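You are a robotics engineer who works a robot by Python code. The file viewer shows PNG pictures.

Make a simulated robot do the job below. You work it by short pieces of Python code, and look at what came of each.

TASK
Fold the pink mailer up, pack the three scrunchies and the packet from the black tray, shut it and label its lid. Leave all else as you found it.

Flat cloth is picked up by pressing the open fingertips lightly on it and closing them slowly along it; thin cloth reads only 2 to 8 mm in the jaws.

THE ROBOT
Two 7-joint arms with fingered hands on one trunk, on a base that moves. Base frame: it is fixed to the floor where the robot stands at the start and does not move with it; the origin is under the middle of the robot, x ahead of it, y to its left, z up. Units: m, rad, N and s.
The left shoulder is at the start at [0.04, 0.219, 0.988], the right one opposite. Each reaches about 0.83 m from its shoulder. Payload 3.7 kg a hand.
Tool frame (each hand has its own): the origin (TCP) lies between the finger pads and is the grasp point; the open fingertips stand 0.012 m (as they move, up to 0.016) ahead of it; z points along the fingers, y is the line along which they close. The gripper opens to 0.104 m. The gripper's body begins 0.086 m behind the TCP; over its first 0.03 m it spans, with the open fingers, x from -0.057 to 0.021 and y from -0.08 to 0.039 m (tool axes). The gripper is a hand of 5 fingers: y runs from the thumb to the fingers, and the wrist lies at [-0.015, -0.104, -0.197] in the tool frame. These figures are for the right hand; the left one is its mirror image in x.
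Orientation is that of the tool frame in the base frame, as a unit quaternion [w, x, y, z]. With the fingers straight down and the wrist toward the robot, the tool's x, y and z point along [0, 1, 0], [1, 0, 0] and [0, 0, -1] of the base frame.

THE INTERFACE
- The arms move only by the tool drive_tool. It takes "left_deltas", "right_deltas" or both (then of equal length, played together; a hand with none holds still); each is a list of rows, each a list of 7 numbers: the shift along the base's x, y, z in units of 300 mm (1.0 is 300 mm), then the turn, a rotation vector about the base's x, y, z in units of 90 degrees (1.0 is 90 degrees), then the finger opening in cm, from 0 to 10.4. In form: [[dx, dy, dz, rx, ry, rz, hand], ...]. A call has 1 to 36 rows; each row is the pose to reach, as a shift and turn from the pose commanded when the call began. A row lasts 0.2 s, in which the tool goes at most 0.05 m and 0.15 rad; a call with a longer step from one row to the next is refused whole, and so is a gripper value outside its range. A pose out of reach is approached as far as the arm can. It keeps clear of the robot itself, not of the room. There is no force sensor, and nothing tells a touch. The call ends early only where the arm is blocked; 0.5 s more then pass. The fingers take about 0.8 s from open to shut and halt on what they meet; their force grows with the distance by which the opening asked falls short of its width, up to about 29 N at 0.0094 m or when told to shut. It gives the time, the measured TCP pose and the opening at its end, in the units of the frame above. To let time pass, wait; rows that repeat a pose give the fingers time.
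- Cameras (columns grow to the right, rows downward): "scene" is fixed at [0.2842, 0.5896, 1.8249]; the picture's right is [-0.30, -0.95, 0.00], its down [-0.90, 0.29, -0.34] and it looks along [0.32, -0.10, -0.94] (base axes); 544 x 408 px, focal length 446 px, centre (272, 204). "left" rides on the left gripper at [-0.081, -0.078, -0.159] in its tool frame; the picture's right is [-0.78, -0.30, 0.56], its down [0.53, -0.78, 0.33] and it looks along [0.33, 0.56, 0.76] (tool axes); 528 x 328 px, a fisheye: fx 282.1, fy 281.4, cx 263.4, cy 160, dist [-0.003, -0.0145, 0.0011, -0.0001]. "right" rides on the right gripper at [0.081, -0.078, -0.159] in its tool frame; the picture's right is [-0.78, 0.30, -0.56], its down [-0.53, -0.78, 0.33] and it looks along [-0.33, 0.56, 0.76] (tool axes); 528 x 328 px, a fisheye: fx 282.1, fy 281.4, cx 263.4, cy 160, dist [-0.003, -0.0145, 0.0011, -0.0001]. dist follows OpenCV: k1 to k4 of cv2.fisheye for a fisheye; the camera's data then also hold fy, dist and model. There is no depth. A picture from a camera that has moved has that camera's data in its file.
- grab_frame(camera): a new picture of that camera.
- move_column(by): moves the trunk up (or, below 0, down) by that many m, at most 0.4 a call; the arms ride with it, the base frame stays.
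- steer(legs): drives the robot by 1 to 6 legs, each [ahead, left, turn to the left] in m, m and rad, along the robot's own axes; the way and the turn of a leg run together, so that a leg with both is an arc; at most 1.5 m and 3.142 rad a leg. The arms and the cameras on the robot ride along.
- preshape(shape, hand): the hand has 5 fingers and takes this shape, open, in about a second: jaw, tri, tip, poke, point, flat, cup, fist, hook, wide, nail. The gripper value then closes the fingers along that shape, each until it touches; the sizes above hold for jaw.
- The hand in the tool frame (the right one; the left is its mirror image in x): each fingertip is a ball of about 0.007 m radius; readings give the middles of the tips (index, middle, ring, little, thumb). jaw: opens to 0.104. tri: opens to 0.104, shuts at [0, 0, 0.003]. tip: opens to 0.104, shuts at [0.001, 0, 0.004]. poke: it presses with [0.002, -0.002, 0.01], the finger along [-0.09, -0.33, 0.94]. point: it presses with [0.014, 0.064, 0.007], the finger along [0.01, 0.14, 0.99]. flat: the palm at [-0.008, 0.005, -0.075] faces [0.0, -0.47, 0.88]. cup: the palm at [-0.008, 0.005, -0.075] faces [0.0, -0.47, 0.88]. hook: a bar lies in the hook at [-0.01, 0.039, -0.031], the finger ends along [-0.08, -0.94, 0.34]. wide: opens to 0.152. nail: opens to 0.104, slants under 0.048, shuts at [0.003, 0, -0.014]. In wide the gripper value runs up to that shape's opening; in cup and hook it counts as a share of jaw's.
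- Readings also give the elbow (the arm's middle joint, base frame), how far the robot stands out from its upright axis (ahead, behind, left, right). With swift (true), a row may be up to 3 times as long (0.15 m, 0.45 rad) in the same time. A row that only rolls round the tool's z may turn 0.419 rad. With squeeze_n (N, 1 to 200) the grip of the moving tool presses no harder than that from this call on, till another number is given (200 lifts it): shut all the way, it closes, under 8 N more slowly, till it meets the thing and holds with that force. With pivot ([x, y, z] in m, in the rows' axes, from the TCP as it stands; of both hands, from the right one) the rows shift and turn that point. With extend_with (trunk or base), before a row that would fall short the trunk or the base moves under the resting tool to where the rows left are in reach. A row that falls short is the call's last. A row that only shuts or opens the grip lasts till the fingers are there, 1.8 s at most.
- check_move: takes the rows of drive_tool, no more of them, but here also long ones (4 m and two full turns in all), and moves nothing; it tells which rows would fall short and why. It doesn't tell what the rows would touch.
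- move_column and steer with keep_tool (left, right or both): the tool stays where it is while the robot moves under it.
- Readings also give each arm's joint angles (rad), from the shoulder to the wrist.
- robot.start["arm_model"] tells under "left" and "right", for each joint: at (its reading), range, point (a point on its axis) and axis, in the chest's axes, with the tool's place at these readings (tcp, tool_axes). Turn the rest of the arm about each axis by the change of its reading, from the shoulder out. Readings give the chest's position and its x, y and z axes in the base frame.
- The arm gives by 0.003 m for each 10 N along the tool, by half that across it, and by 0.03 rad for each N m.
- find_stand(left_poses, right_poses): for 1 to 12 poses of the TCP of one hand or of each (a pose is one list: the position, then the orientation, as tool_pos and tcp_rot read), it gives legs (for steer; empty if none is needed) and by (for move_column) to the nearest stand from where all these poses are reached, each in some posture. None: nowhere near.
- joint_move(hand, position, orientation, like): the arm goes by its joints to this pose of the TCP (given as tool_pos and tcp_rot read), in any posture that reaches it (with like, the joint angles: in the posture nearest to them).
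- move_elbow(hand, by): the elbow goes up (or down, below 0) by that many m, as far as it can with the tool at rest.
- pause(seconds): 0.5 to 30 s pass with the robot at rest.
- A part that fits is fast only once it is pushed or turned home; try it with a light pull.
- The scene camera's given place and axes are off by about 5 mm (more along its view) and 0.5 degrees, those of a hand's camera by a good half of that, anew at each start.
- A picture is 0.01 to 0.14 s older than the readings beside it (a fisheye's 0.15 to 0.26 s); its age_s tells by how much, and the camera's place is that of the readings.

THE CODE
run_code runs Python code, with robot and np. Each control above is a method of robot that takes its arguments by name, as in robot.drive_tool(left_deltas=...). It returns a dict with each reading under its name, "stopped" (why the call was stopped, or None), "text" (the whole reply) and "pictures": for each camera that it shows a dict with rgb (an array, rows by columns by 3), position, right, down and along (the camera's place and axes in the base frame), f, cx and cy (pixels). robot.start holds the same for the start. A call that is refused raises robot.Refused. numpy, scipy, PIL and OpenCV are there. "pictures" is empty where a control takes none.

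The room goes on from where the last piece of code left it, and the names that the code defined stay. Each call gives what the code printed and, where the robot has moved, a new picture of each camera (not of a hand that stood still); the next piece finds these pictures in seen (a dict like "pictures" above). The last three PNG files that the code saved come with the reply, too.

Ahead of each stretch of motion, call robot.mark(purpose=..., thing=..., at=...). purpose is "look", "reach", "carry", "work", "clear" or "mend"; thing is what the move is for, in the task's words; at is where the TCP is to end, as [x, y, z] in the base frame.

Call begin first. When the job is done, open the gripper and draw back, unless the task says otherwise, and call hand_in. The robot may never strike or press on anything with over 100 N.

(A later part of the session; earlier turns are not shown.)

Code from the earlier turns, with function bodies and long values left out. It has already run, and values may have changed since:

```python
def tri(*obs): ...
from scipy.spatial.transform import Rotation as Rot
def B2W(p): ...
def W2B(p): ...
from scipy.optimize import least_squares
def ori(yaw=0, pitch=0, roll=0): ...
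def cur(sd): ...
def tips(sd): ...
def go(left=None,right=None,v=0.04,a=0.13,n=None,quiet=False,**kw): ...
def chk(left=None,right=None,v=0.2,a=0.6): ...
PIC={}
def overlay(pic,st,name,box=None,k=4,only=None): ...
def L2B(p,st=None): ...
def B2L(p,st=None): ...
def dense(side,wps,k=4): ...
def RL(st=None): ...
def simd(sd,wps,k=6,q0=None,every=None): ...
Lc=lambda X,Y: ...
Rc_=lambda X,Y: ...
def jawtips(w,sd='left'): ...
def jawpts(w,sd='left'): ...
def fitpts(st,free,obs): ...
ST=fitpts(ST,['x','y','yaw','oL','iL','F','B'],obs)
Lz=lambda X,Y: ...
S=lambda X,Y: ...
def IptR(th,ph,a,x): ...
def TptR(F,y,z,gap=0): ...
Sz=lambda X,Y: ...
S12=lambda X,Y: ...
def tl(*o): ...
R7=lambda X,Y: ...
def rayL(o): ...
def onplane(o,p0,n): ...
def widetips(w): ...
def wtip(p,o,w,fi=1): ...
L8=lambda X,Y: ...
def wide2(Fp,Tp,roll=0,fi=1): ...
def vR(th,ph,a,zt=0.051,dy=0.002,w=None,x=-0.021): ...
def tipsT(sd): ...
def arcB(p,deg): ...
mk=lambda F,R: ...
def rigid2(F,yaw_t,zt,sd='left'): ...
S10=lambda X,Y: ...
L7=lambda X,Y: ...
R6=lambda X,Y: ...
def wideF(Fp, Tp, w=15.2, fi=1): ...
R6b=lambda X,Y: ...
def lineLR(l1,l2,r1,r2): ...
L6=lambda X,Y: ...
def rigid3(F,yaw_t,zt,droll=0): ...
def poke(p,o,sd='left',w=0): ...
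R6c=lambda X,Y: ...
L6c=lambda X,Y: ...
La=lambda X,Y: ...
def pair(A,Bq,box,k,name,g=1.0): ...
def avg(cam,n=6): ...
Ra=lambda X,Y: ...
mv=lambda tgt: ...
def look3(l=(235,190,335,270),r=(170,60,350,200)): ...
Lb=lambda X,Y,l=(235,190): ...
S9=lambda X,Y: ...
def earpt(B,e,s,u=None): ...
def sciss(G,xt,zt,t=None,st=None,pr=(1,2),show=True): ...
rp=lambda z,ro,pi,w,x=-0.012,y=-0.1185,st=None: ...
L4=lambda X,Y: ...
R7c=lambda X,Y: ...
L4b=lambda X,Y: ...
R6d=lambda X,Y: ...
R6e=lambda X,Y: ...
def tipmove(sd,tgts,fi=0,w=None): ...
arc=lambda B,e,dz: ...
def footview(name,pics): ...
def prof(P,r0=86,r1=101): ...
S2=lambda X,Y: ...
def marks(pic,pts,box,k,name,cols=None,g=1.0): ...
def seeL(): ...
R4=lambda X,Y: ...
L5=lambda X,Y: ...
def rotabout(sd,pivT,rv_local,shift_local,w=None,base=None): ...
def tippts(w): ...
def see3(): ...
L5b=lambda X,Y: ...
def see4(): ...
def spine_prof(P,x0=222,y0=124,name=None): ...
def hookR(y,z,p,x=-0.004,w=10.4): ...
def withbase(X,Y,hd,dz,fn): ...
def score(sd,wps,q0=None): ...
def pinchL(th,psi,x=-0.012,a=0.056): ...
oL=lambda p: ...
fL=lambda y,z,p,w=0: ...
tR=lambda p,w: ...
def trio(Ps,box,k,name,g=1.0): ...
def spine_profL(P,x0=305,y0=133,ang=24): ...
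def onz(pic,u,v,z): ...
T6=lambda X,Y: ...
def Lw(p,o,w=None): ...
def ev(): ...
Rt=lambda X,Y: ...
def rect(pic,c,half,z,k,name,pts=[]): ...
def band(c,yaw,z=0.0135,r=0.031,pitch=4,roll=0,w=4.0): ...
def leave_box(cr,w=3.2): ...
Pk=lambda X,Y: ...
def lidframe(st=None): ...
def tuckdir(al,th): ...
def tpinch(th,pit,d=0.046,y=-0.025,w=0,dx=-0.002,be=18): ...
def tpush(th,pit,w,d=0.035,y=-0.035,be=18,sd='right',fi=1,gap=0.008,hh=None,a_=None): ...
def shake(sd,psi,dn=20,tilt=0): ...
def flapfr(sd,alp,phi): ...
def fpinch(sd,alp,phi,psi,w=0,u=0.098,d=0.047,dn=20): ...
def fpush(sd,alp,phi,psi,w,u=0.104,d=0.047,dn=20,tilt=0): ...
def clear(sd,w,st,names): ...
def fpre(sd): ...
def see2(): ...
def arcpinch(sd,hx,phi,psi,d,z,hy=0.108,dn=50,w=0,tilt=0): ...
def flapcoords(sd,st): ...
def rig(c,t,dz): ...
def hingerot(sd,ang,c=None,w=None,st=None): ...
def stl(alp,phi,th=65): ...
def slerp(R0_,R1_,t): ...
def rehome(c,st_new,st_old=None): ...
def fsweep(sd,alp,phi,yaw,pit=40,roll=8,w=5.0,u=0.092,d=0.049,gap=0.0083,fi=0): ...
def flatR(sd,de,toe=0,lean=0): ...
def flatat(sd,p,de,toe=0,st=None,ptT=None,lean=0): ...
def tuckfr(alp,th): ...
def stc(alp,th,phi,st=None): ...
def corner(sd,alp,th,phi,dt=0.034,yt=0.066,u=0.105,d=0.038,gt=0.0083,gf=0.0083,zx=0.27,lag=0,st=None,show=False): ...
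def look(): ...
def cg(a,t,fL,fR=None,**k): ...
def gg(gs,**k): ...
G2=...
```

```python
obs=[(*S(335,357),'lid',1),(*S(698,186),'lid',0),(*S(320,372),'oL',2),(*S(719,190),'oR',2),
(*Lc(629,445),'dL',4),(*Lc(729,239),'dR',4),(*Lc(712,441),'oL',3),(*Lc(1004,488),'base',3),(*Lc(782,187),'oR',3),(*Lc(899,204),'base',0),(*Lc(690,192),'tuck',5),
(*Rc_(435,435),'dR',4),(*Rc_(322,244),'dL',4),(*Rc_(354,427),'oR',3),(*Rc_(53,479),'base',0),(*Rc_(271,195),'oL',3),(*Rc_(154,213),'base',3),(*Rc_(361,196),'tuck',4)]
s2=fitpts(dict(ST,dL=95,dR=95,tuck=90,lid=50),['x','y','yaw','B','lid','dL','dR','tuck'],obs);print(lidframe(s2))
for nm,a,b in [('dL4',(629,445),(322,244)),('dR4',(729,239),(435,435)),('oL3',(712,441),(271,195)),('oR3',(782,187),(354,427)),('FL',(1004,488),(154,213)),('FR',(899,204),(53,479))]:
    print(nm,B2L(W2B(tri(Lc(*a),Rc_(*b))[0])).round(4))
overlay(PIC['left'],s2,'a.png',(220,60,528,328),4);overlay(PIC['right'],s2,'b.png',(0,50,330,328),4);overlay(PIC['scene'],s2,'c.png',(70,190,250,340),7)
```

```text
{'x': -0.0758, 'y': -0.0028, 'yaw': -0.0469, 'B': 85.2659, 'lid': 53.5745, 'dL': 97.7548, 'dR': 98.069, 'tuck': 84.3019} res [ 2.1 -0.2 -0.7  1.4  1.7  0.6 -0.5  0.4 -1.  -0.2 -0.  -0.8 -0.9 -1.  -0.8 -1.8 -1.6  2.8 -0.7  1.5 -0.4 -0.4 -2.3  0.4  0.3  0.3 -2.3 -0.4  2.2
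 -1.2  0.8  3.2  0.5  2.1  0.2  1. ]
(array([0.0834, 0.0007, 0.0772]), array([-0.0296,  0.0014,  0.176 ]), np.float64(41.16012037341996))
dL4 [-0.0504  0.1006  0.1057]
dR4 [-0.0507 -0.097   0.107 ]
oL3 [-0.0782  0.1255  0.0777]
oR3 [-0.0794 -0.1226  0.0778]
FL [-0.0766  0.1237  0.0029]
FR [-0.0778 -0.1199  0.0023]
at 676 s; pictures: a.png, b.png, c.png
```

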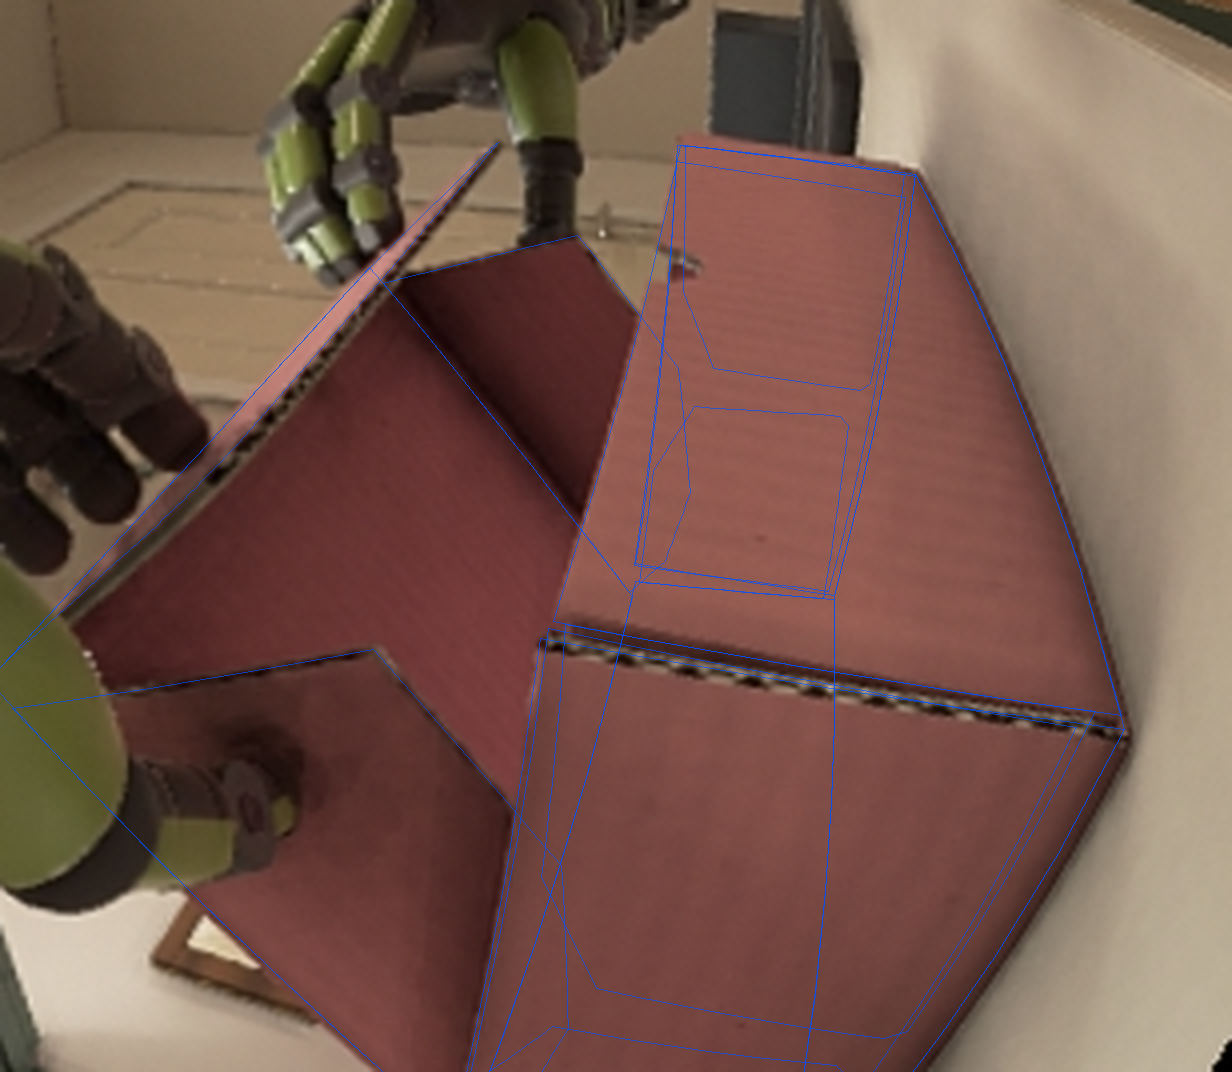

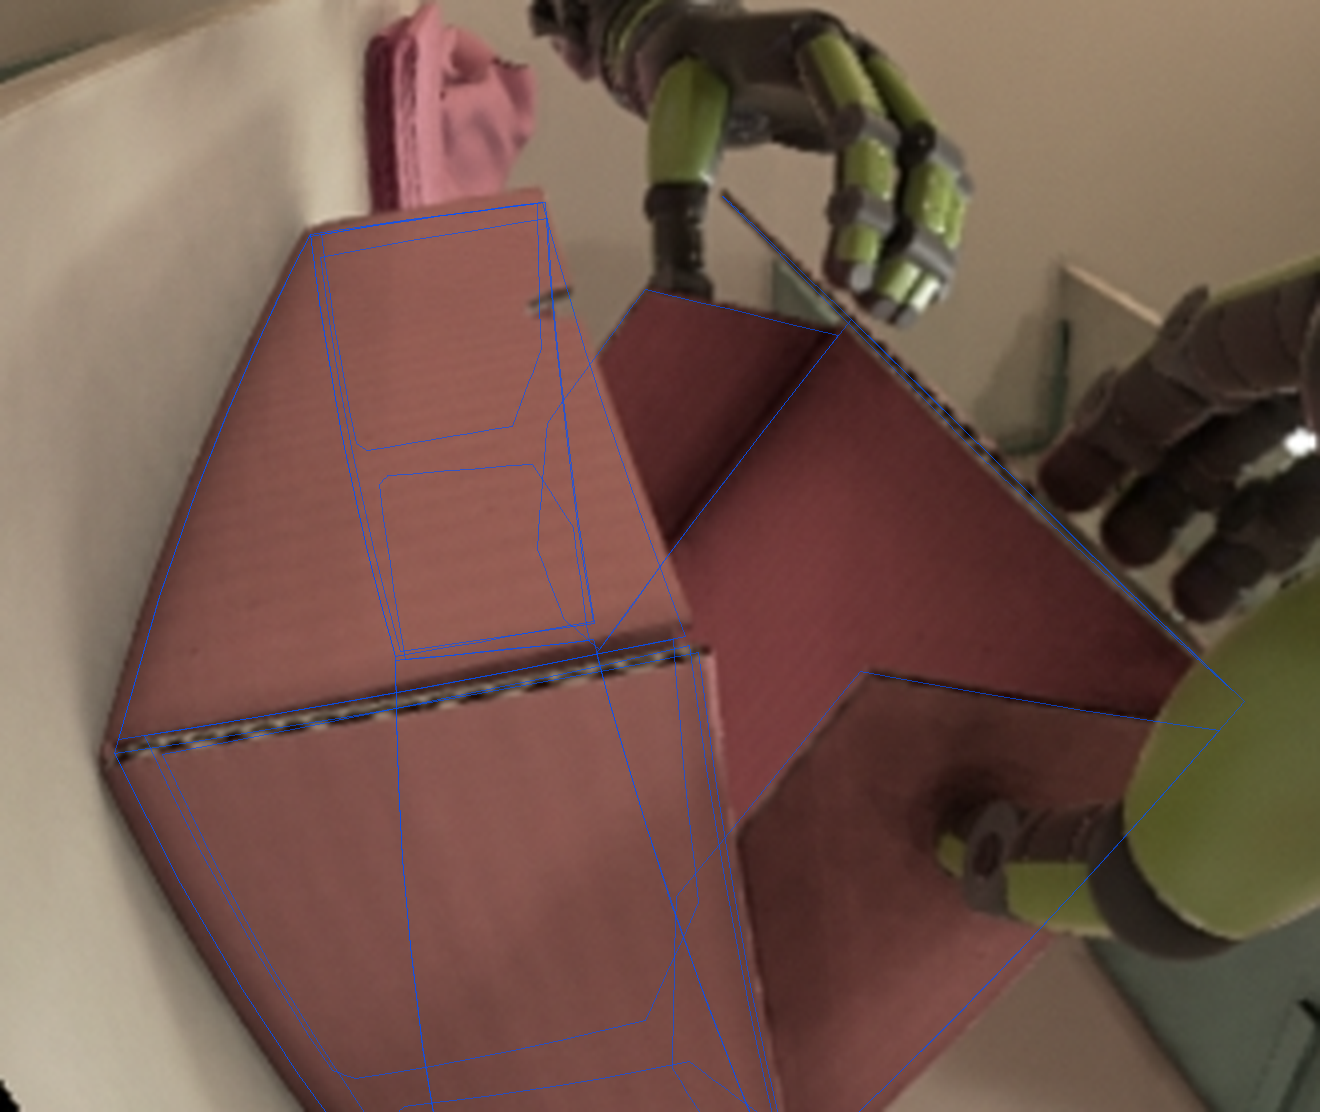

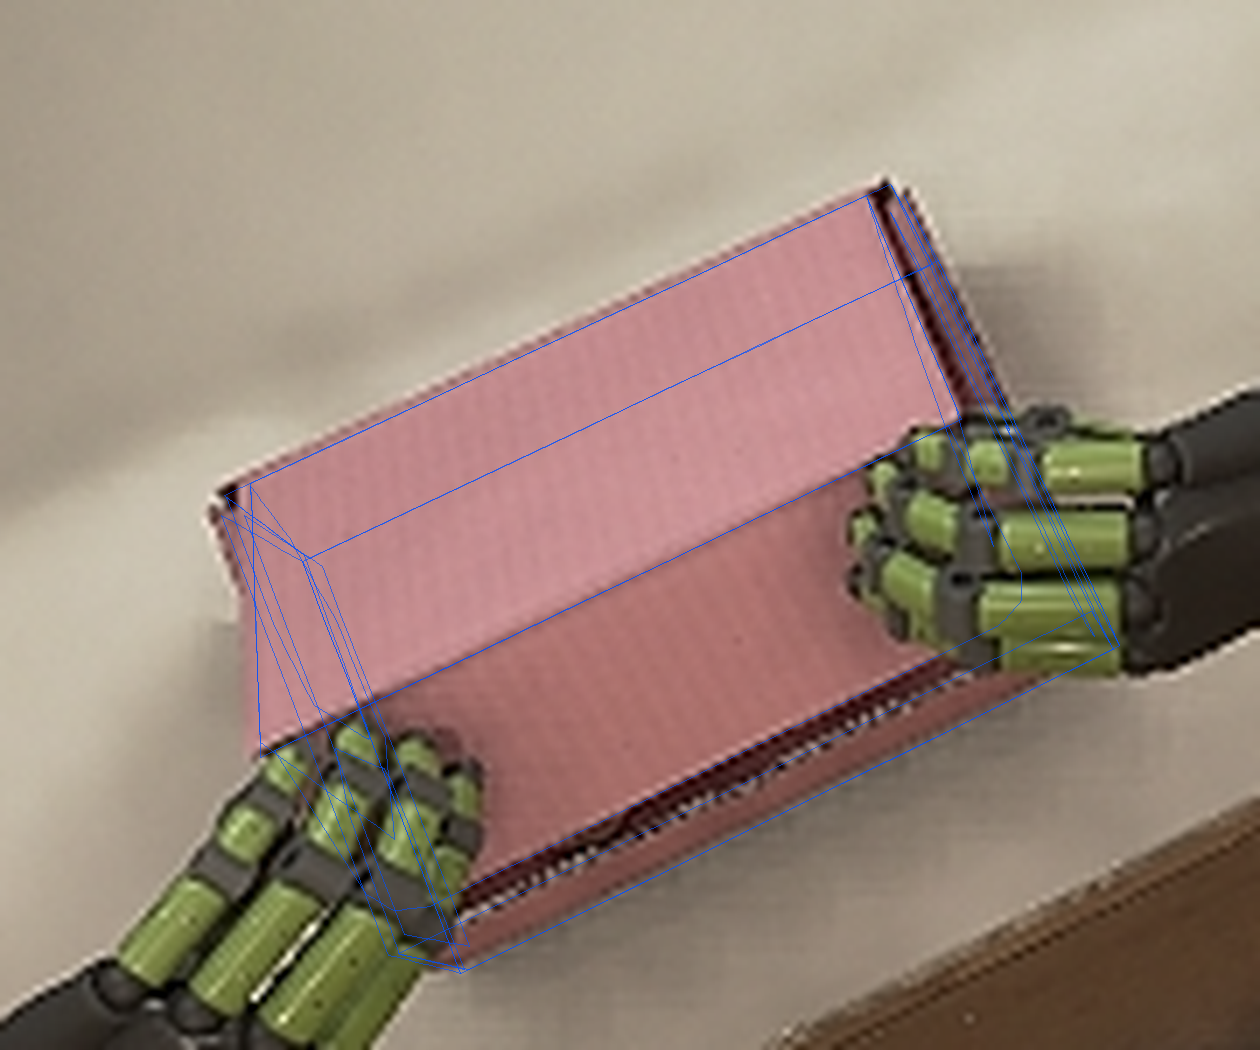

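```python
ST.update(x=-0.0765,y=-0.003,yaw=0.1,B=85.3,lid=53.5,dL=92,dR=92,tuck=84,z=0.001);H2=np.array([0.083,0,0.078])
for nm,P in (('cream front',(130+20,170+562/4)),):pass
def mid(alp,th,u=0.122,dt=0.044,gl=0.0083,gt=0.0083,y=-0.015,yaw=0,show=False):
    a=np.radians(alp);U=np.array([-np.cos(a),0,np.sin(a)]);Nl=np.array([np.sin(a),0,np.cos(a)])
    h,t,n=tuckfr(alp,th);pf=H2+u*U+gl*Nl;pt=h+dt*t+gt*n+[0,y,0]
    def pose(x):
        R=ori(yaw,x[0],0);T=jawtips(x[1],'right')@R.T;p=pt-T[4];return R,p,T+p
    r=least_squares(lambda x:((pose(x)[2][:2].mean(0)-pf)[[0,2]]),[20,5]);R,p,T=pose(r.x)
    if show: print((alp,th),'pitch,w',r.x.round(1),'p',p.round(3),'thumb',T[4].round(3),'tip',(h+0.068*t).round(3))
    return (L2B(p),RL()@R,float(r.x[1]))
M=[mid(41,78,gl=0.03,gt=0.028,show=True),mid(41,78,gt=0.012,show=True),mid(38,96,show=True),mid(32,112,show=True),mid(22,112,show=True)]
for w,(a,t) in zip(M,[(41,78),(41,78),(38,96),(32,112),(22,112)]): print(clear('right',w,dict(stc(a,t,90),z=0),['lid','tuck','F']))
def keep(sd,c,w,fi=0):
    return (c[0]+c[1]@(jawtips(c[2],sd)[fi]-jawtips(w,sd)[fi]),c[1],w)
hl=corner('left',41,90,98,zx=.33,lag=7);hl=keep('left',hl,6.8)
c=cur('right');r1=keep('right',c,6.8);r1=(r1[0]+[-0.008,-0.003,0.008],r1[1],r1[2])
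r2=(c[0]+[-0.02,-0.025,0.055],slerp(c[1],M[0][1],0.25),7.5);r3=(L2B([-0.05,-0.06,0.235]),slerp(c[1],M[0][1],0.75),8)
Rr=[r1,r2,r3,M[0],M[1]]
print(np.degrees(Rot.from_matrix(M[0][1]@c[1].T).magnitude()))
st_=dict(ST,tuck=76)
for w in dense('right',[(c[0],c[1],None)]+[(w[0],w[1],None) for w in Rr],3): print(w[0].round(3),clear('right',(w[0],w[1],7.2),st_,['lid','tuck','dR','oR']))
simd('right',Rr+M[2:])
```

```text
(41, 78) pitch,w [5.9 7.8] p [-0.036 -0.015  0.18 ] thumb [-0.082 -0.015  0.172] tip [-0.085  0.     0.135]
(41, 78) pitch,w [5.  5.4] p [-0.038 -0.015  0.165] thumb [-0.073 -0.015  0.16 ] tip [-0.085  0.     0.135]
(38, 96) pitch,w [22.3  4.7] p [-0.038 -0.015  0.152] thumb [-0.066 -0.015  0.137] tip [-0.071  0.     0.113]
(32, 112) pitch,w [39.1  4.1] p [-0.04  -0.015  0.135] thumb [-0.06  -0.015  0.116] tip [-0.056  0.     0.091]
(22, 112) pitch,w [49.1  4.1] p [-0.048 -0.015  0.113] thumb [-0.064 -0.015  0.09 ] tip [-0.056  0.     0.066]
{'lid': (0.025, 0), 'tuck': (0.023, 28), 'F': (0.09, 28)}
{'lid': (0.003, 7), 'tuck': (0.007, 28), 'F': (0.077, 28)}
{'lid': (0.003, 7), 'tuck': (0.003, 28), 'F': (0.056, 28)}
{'lid': (0.004, 0), 'tuck': (0.002, 28), 'F': (0.037, 28)}
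{'lid': (0.004, 0), 'tuck': (0.001, 28), 'F': (0.013, 29)}
114.32648571688148
[-0.118 -0.097  0.142] {'lid': (0.016, 7), 'tuck': (0.003, 0), 'dR': (0.006, 28), 'oR': (0.03, 28)}
[-0.119 -0.1    0.143] {'lid': (0.017, 7), 'tuck': (0.004, 0), 'dR': (0.009, 28), 'oR': (0.031, 28)}
[-0.12  -0.103  0.144] {'lid': (0.019, 7), 'tuck': (0.005, 0), 'dR': (0.012, 28), 'oR': (0.032, 28)}
[-0.126 -0.108  0.161] {'lid': (0.025, 7), 'tuck': (0.021, 0), 'dR': (0.019, 28), 'oR': (0.048, 28)}
[-0.131 -0.114  0.179] {'lid': (0.037, 0), 'tuck': (0.031, 28), 'dR': (0.027, 28), 'oR': (0.065, 28)}
[-0.137 -0.119  0.196] {'lid': (0.041, 28), 'tuck': (0.035, 28), 'dR': (0.04, 28), 'oR': (0.082, 28)}
[-0.133 -0.101  0.209] {'lid': (0.035, 28), 'tuck': (0.024, 28), 'dR': (0.039, 28), 'oR': (0.092, 28)}
[-0.13  -0.082  0.222] {'lid': (0.045, 28), 'tuck': (0.036, 28), 'dR': (0.052, 28), 'oR': (0.111, 28)}
[-0.126 -0.063  0.235] {'lid': (0.061, 28), 'tuck': (0.056, 28), 'dR': (0.075, 28), 'oR': (0.137, 28)}
[-0.122 -0.048  0.217] {'lid': (0.051, 0), 'tuck': (0.044, 28), 'dR': (0.075, 14), 'oR': (0.131, 28)}
[-0.117 -0.033  0.198] {'lid': (0.036, 0), 'tuck': (0.032, 28), 'dR': (0.066, 21), 'oR': (0.131, 28)}
[-0.112 -0.018  0.18 ] {'lid': (0.022, 0), 'tuck': (0.019, 28), 'dR': (0.059, 21), 'oR': (0.125, 14)}
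[-0.113 -0.018  0.175] {'lid': (0.017, 7), 'tuck': (0.016, 28), 'dR': (0.056, 21), 'oR': (0.12, 14)}
[-0.114 -0.018  0.17 ] {'lid': (0.013, 0), 'tuck': (0.012, 28), 'dR': (0.054, 21), 'oR': (0.116, 14)}
[-0.114 -0.018  0.165] {'lid': (0.009, 0), 'tuck': (0.009, 28), 'dR': (0.052, 21), 'oR': (0.113, 14)}
right [-0.12  -0.103  0.144] [ 0.36  0.43 -0.57  1.74  2.21 -0.79 -2.35] e 0.0 elb [-0.45 -0.44  0.08] wr [-0.19 -0.31  0.13]
right [-0.137 -0.119  0.196] [ 0.93  0.87 -1.34  2.21  2.41  0.28 -1.89] e 0.0 elb [-0.4  -0.56  0.22] wr [-0.28 -0.29  0.21]
right [-0.126 -0.063  0.235] [ 2.45  0.17 -2.52  2.09  2.81  0.47 -0.23] e 0.0897 elb [-0.35 -0.37  0.58] wr [-0.23 -0.21  0.36]
right [-0.112 -0.018  0.18 ] [ 2.12 -0.1  -2.02  1.74  1.26 -1.13  1.87] e 0.0 elb [-0.28 -0.29  0.5 ] wr [-0.24 -0.03  0.37]
right [-0.114 -0.018  0.165] [ 2.1  -0.11 -2.04  1.73  1.25 -1.12  1.89] e 0.0 elb [-0.28 -0.29  0.49] wr [-0.24 -0.03  0.35]
right [-0.114 -0.018  0.152] [ 2.09 -0.22 -2.14  1.88  0.88 -1.29  2.28] e 0.0 elb [-0.28 -0.25  0.49] wr [-0.29 -0.03  0.29]
right [-0.116 -0.018  0.135] [ 1.97 -0.35 -2.26  1.91  0.61 -1.6   2.51] e 0.0 elb [-0.27 -0.22  0.45] wr [-0.32 -0.03  0.22]
right [-0.124 -0.018  0.113] [ 1.72 -0.35 -2.31  1.87  0.34 -1.88  2.46] e 0.0 elb [-0.26 -0.22  0.37] wr [-0.34 -0.03  0.16]
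at 676 s; pictures: none, as the robot has not moved
```

```python
def mid(sd,alp,th,u=0.122,dt=0.044,gl=0.0083,gt=0.0083,y=0.015,yaw=20,be=15,show=False):
    sy=1 if sd=='left' else -1
    a=np.radians(alp);U=np.array([-np.cos(a),0,np.sin(a)]);Nl=np.array([np.sin(a),0,np.cos(a)])
    h,t,n=tuckfr(alp,th);pt=h+dt*t+gt*n+[0,sy*y,0]
    def pose(x):
        R=ori(-sy*yaw,x[0],0)@Rot.from_euler('y',-sy*be,degrees=True).as_matrix();T=jawtips(x[1],sd)@R.T;p=pt-T[4];return R,p,T+p
    def f(x):
        T=pose(x)[2][:4]-H2;return [np.min(T@Nl)-gl,(T[:3]@U).max()-u]
    r=least_squares(f,[20,5]);R,p,T=pose(r.x)
    if show: print(sd,(alp,th),'pitch,w',r.x.round(1),'p',p.round(3),'z',R[:,2].round(2),'thumb',T[4].round(3),'gaps',((T[:4]-H2)@Nl-0.0083).round(3),'u',((T[:4]-H2)@U).round(3),'y',T[:4,1].round(3))
    return (L2B(p),RL()@R,float(r.x[1]))
def midseq(sd,show=False,**k): return [mid(sd,41,78,gl=0.03,gt=0.028,show=show,**k),mid(sd,41,78,gt=0.012,show=show,**k),mid(sd,38,96,show=show,**k),mid(sd,32,112,show=show,**k),mid(sd,22,112,show=show,**k)]
for sd,k in (('right',dict(yaw=20,be=15,u=0.128)),('left',dict(yaw=20,be=15,u=0.128))):
    sy=1 if sd=='left' else -1
    M=midseq(sd,True,**k);c=cur(sd)
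    r1=keep(sd,c,6.8);r1=(r1[0]+[-0.008,sy*0.003,0.008],r1[1],r1[2])
    Rm=RL()@ori(-sy*75,25,0)
    W=[r1,(c[0]+[-0.012,sy*0.025,0.055],slerp(c[1],Rm,0.45),7.5),(L2B([-0.04,sy*0.08,0.235]),Rm,8),M[0]]
    simd(sd,W+M[1:],k=10)
```

```text
right (41, 78) pitch,w [7.  8.2] p [-0.037  0.001  0.181] z [ 0.02  0.28 -0.96] thumb [-0.082 -0.015  0.172] gaps [0.022 0.022 0.026 0.038] u [0.128 0.12  0.115 0.121] y [ 0.024  0.008 -0.007 -0.026]
right (41, 78) pitch,w [6.6 5.6] p [-0.039 -0.003  0.166] z [ 0.02  0.28 -0.96] thumb [-0.073 -0.015  0.16 ] gaps [-0.     0.     0.005  0.016] u [0.128 0.12  0.115 0.119] y [ 0.015 -0.    -0.016 -0.034]
right (38, 96) pitch,w [23.4  4.9] p [-0.038 -0.006  0.153] z [ 0.27  0.37 -0.89] thumb [-0.066 -0.015  0.137] gaps [0.    0.001 0.005 0.014] u [0.128 0.119 0.114 0.119] y [ 0.011 -0.004 -0.02  -0.039]
right (32, 112) pitch,w [40.   4.2] p [-0.04  -0.008  0.136] z [ 0.49  0.46 -0.74] thumb [-0.06  -0.015  0.116] gaps [-0.     0.001  0.005  0.012] u [0.128 0.119 0.113 0.118] y [ 0.006 -0.009 -0.024 -0.044]
right (22, 112) pitch,w [49.7  4.1] p [-0.048 -0.01   0.114] z [ 0.6   0.5  -0.62] thumb [-0.064 -0.015  0.09 ] gaps [-0.     0.     0.003  0.009] u [0.128 0.118 0.112 0.116] y [ 0.003 -0.011 -0.027 -0.047]
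right [-0.12  -0.103  0.144] [ 0.36  0.43 -0.57  1.74  2.21 -0.79 -2.35] e 0.0 elb [-0.45 -0.44  0.08] wr [-0.19 -0.31  0.13]
right [-0.129 -0.119  0.196] [ 0.83  0.76 -0.95  1.99  1.89 -0.47 -1.25] e 0.0 elb [-0.39 -0.54  0.19] wr [-0.2  -0.32  0.26]
right [-0.116 -0.083  0.235] [ 1.33  0.57 -1.18  1.79  1.73 -0.82 -0.34] e 0.0 elb [-0.3  -0.49  0.29] wr [-0.15 -0.26  0.37]
right [-0.113 -0.002  0.181] [ 1.35  0.21 -1.32  1.83  0.82 -1.27  1.21] e 0.0 elb [-0.26 -0.39  0.28] wr [-0.21 -0.11  0.35]
right [-0.115 -0.006  0.166] [ 1.33  0.22 -1.33  1.84  0.8  -1.26  1.22] e 0.0 elb [-0.26 -0.39  0.27] wr [-0.21 -0.11  0.34]
right [-0.115 -0.009  0.153] [ 1.19  0.31 -1.4   2.01  0.34 -1.15  1.34] e 0.0 elb [-0.28 -0.42  0.23] wr [-0.25 -0.13  0.28]
right [-0.117 -0.012  0.136] [ 0.98  0.37 -1.46  2.06 -0.19 -1.01  1.46] e 0.0 elb [-0.32 -0.43  0.18] wr [-0.28 -0.14  0.21]
right [-0.125 -0.013  0.114] [ 0.82  0.39 -1.48  2.01 -0.59 -0.9   1.58] e 0.0 elb [-0.35 -0.44  0.14] wr [-0.3  -0.15  0.15]
left (41, 78) pitch,w [7.  8.2] p [-0.037 -0.001  0.181] z [ 0.02 -0.28 -0.96] thumb [-0.082  0.015  0.172] gaps [0.022 0.022 0.026 0.038] u [0.128 0.12  0.115 0.121] y [-0.024 -0.008  0.007  0.026]
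left (41, 78) pitch,w [6.6 5.6] p [-0.039  0.003  0.166] z [ 0.02 -0.28 -0.96] thumb [-0.073  0.015  0.16 ] gaps [-0.     0.     0.005  0.016] u [0.128 0.12  0.115 0.119] y [-0.015  0.     0.016  0.034]
left (38, 96) pitch,w [23.4  4.9] p [-0.038  0.006  0.153] z [ 0.27 -0.37 -0.89] thumb [-0.066  0.015  0.137] gaps [0.    0.001 0.005 0.014] u [0.128 0.119 0.114 0.119] y [-0.011  0.004  0.02   0.039]
left (32, 112) pitch,w [40.   4.2] p [-0.04   0.008  0.136] z [ 0.49 -0.46 -0.74] thumb [-0.06   0.015  0.116] gaps [-0.     0.001  0.005  0.012] u [0.128 0.119 0.113 0.118] y [-0.006  0.009  0.024  0.044]
left (22, 112) pitch,w [49.7  4.1] p [-0.048  0.01   0.114] z [ 0.6  -0.5  -0.62] thumb [-0.064  0.015  0.09 ] gaps [-0.     0.     0.003  0.009] u [0.128 0.118 0.112 0.116] y [-0.003  0.011  0.027  0.047]
left [-0.122  0.095  0.144] [-0.08  0.68  0.14  1.77  2.43 -1.15 -2.39] e 0.0 elb [-0.49  0.33  0.1 ] wr [-0.2   0.3   0.13]
left [-0.129  0.112  0.197] [-0.12  1.13  0.15  1.98  2.43 -0.86 -1.73] e 0.0 elb [-0.48  0.41  0.21] wr [-0.21  0.31  0.26]
left [-0.117  0.077  0.235] [ 0.77  1.16 -0.49  1.9   2.05 -1.09 -0.7 ] e 0.0 elb [-0.38  0.4   0.26] wr [-0.15  0.25  0.37]
left [-0.113 -0.004  0.181] [ 0.93  0.91 -0.77  2.23  0.98 -1.32  0.92] e 0.0 elb [-0.32  0.35  0.23] wr [-0.21  0.1   0.35]
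left [-0.115  0.     0.166] [ 0.89  0.93 -0.78  2.24  0.96 -1.28  0.92] e 0.0 elb [-0.32  0.35  0.23] wr [-0.21  0.1   0.34]
left [-0.115  0.003  0.153] [ 0.61  1.04 -0.73  2.37  0.56 -0.95  1.01] e 0.0 elb [-0.38  0.38  0.21] wr [-0.25  0.12  0.28]
left [-0.117  0.005  0.136] [ 0.2   1.02 -0.59  2.37 -0.   -0.63  1.17] e 0.0 elb [-0.44  0.38  0.18] wr [-0.28  0.14  0.21]
left [-0.125  0.007  0.114] [-0.12  0.84 -0.4   2.3  -0.37 -0.37  1.22] e 0.0 elb [-0.5   0.36  0.13] wr [-0.3   0.14  0.15]
at 676 s; pictures: none, as the robot has not moved
```

```python
KM=dict(yaw=20,be=15,u=0.128)
M=midseq('right',**KM);c=cur('right')
r1=keep('right',c,6.8);r1=(r1[0]+[-0.005,-0.003,0.005],r1[1],r1[2])
Rm=RL()@ori(75,25,0)
Rr=[r1,(c[0]+[-0.014,-0.028,0.058],slerp(c[1],Rm,0.45),7.5),(L2B([-0.042,-0.075,0.232]),Rm,8),(L2B([-0.04,-0.02,0.205]),slerp(Rm,M[0][1],0.7),8.2),M[0]]
def handgap(a,b):
    Pa,Ra=jawpts(a[2],'left');Pb,Rb=jawpts(b[2],'right');A=a[0]+Pa@a[1].T;B_=b[0]+Pb@b[1].T
    D=np.linalg.norm(A[:,None]-B_[None],axis=2)-Ra[:,None]-Rb[None];i=np.unravel_index(D.argmin(),D.shape);return round(float(D.min()),3),tuple(map(int,i))
for w in dense('right',[(c[0],c[1],None)]+[(w[0],w[1],None) for w in Rr],3): print(w[0].round(3),clear('right',(w[0],w[1],7.6),st_,['lid','tuck','dR','oR']),handgap(hl,(w[0],w[1],7.6)))
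chk(right=Rr+M[1:])
```

```text
[-0.117 -0.097  0.141] {'lid': (0.016, 7), 'tuck': (0.003, 0), 'dR': (0.007, 28), 'oR': (0.028, 28)} (0.114, (0, 0))
[-0.117 -0.1    0.141] {'lid': (0.016, 7), 'tuck': (0.003, 0), 'dR': (0.01, 28), 'oR': (0.028, 28)} (0.117, (0, 0))
[-0.117 -0.103  0.141] {'lid': (0.016, 7), 'tuck': (0.003, 0), 'dR': (0.013, 28), 'oR': (0.028, 28)} (0.12, (0, 0))
[-0.122 -0.109  0.16 ] {'lid': (0.023, 7), 'tuck': (0.02, 0), 'dR': (0.021, 28), 'oR': (0.047, 28)} (0.127, (0, 0))
[-0.126 -0.116  0.18 ] {'lid': (0.036, 28), 'tuck': (0.036, 0), 'dR': (0.03, 28), 'oR': (0.068, 28)} (0.137, (0, 0))
[-0.131 -0.122  0.199] {'lid': (0.041, 28), 'tuck': (0.042, 28), 'dR': (0.042, 28), 'oR': (0.09, 28)} (0.148, (0, 0))
[-0.126 -0.108  0.21 ] {'lid': (0.031, 28), 'tuck': (0.032, 28), 'dR': (0.035, 28), 'oR': (0.099, 28)} (0.136, (7, 0))
[-0.122 -0.093  0.221] {'lid': (0.028, 28), 'tuck': (0.03, 28), 'dR': (0.034, 28), 'oR': (0.111, 28)} (0.126, (7, 0))
[-0.118 -0.078  0.232] {'lid': (0.035, 28), 'tuck': (0.036, 28), 'dR': (0.042, 28), 'oR': (0.126, 28)} (0.115, (14, 0))
[-0.118 -0.06   0.223] {'lid': (0.035, 28), 'tuck': (0.034, 28), 'dR': (0.044, 28), 'oR': (0.122, 28)} (0.097, (14, 0))
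[-0.117 -0.041  0.214] {'lid': (0.038, 28), 'tuck': (0.034, 28), 'dR': (0.057, 28), 'oR': (0.123, 28)} (0.081, (14, 0))
[-0.116 -0.023  0.205] {'lid': (0.038, 0), 'tuck': (0.033, 28), 'dR': (0.077, 28), 'oR': (0.129, 28)} (0.068, (14, 0))
[-0.115 -0.016  0.197] {'lid': (0.032, 0), 'tuck': (0.028, 28), 'dR': (0.084, 28), 'oR': (0.13, 28)} (0.064, (14, 0))
[-0.114 -0.009  0.189] {'lid': (0.027, 0), 'tuck': (0.024, 28), 'dR': (0.088, 21), 'oR': (0.132, 28)} (0.06, (14, 0))
[-0.113 -0.002  0.181] {'lid': (0.022, 0), 'tuck': (0.019, 28), 'dR': (0.086, 21), 'oR': (0.135, 28)} (0.059, (14, 0))
every row is in reach
right fingertips at the last pose, as now bent (base frame): [[0.519, 0.764, 0.896], [0.529, 0.751, 0.892], [0.534, 0.735, 0.888], [0.54, 0.717, 0.894], [0.486, 0.738, 0.844]]
at 676 s; pictures: scene
```

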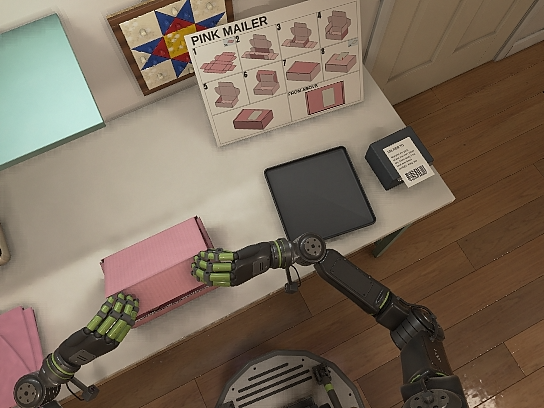

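```python
robot.mark(purpose='reach',thing="pink mailer's tuck flap",at=list(map(float,B2W(M[1][0]))))
go(left=[hl],right=[r1],n=[3])
look();print(B2L(tips('left')).round(3));print(B2L(tips('right')).round(3))
```

```text
>> left joints allow a turn about the tool's z of: [1.571, -2.618]
>> right joints allow a turn about the tool's z of: [2.269, -4.538]
t 677.4 stopped None
left p [-0.1149  0.0921  0.1367] err [-0.0007 -0.0002  0.0008] rot err [-0.1 -0.3 -0. ] w 0.0677 q [-0.02  0.66  0.1   1.69  2.44 -1.21 -2.41] elbow [-0.48  0.32  0.09]
right p [-0.1184 -0.1037  0.1397] err [-0.0012 -0.0007 -0.0012] rot err [0.1 0.2 0.4] w 0.0668 q [ 0.36  0.42 -0.56  1.71  2.22 -0.82 -2.36] elbow [-0.45 -0.44  0.07]
[[-0.061  0.064  0.158]
 [-0.05   0.071  0.17 ]
 [-0.043  0.078  0.184]
 [-0.043  0.091  0.197]
 [-0.014  0.119  0.11 ]]
[[-0.062 -0.071  0.16 ]
 [-0.053 -0.077  0.173]
 [-0.046 -0.085  0.186]
 [-0.047 -0.097  0.2  ]
 [-0.02  -0.125  0.112]]
at 677 s; pictures: scene, right, left, a.png, b.png, c.png
```

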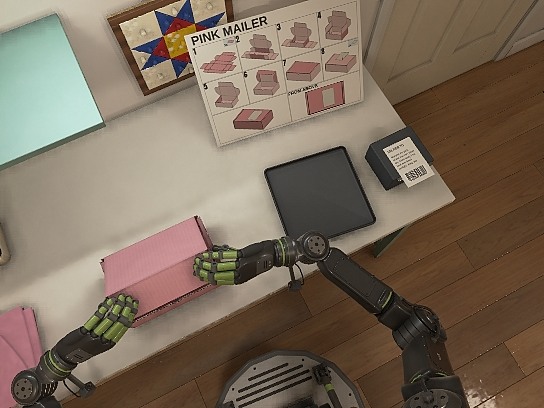

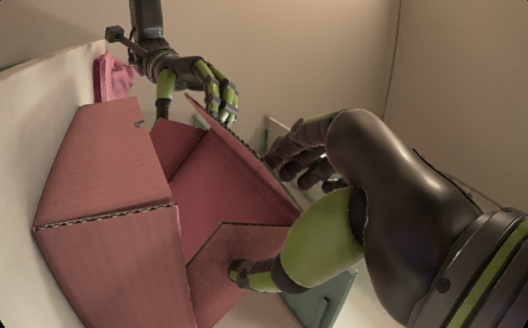

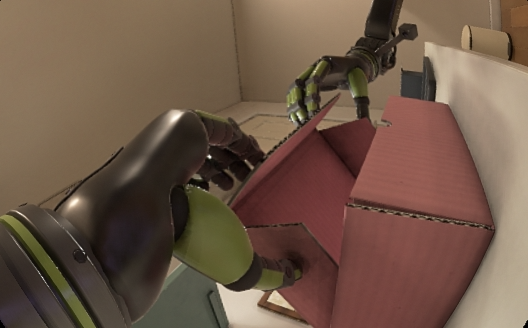

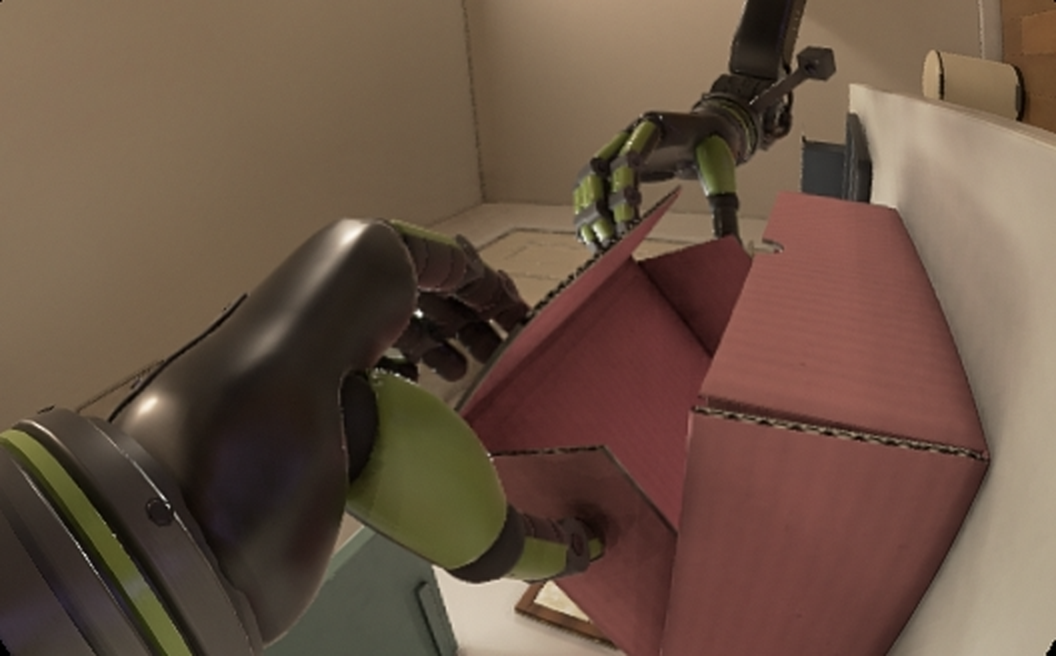

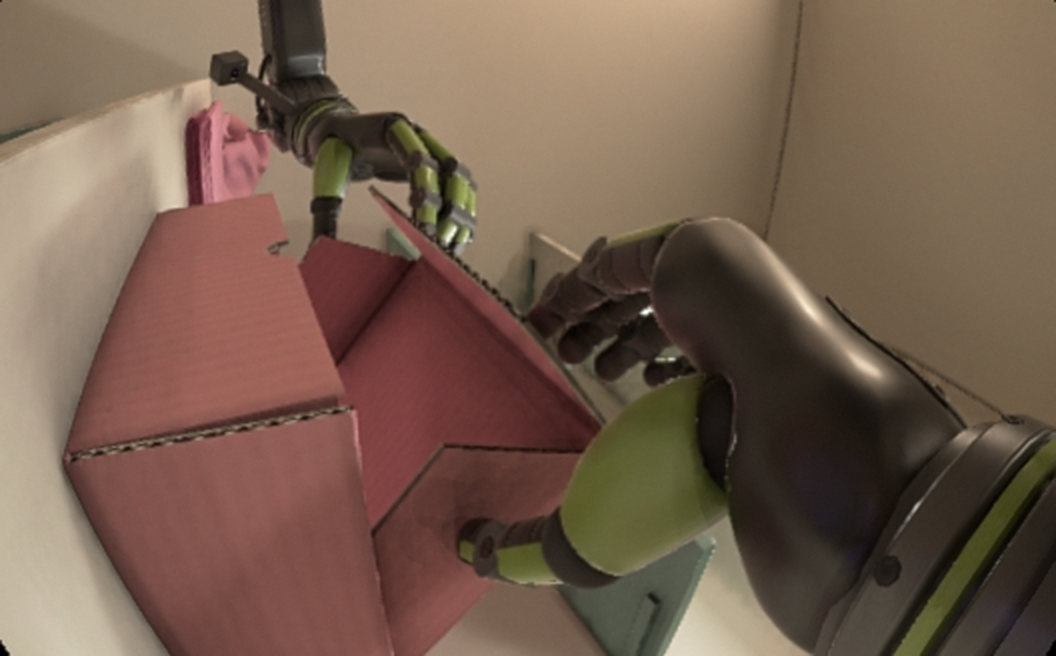

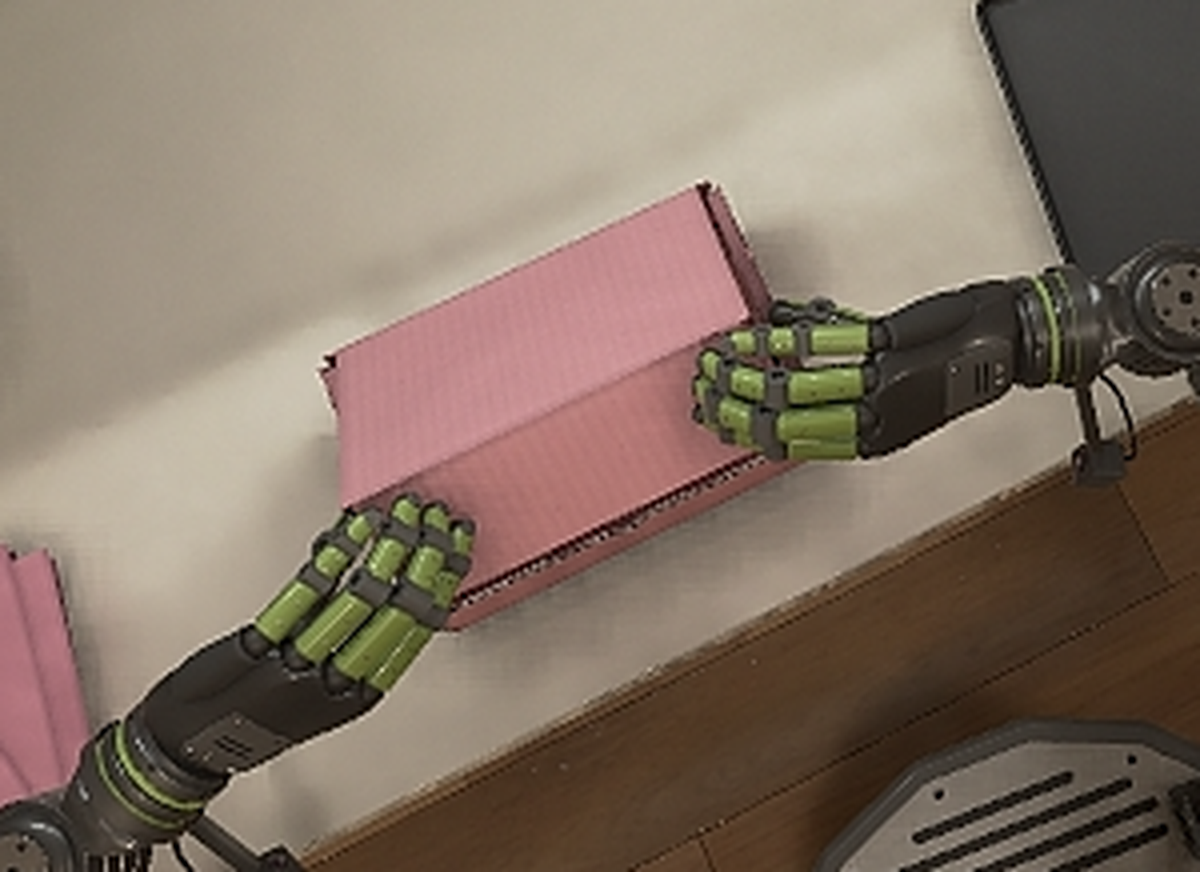

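```python
go(right=Rr[1:],v=0.035,a=0.14)
look();print(B2L(tips('left')).round(3));print(B2L(tips('right')).round(3))
```

```text
>> right joints allow a turn about the tool's z of: [2.443, -2.793]
t 681.3 stopped None
right p [-0.1118 -0.0049  0.181 ] err [ 0.0013 -0.0027  0.0004] rot err [ 0.2 -0.1 -0.1] w 0.0797 q [ 1.49  0.25 -1.44  1.84  0.89 -1.17  1.31] elbow [-0.26 -0.4   0.32]
[[-0.058  0.068  0.155]
 [-0.048  0.075  0.166]
 [-0.039  0.085  0.178]
 [-0.04   0.097  0.191]
 [-0.016  0.119  0.11 ]]
[[ 0.007  0.021  0.185]
 [ 0.013  0.005  0.18 ]
 [ 0.019 -0.01   0.18 ]
 [ 0.024 -0.028  0.189]
 [-0.081 -0.017  0.173]]
at 681 s; pictures: scene, right, a.png, b.png, c.png
```

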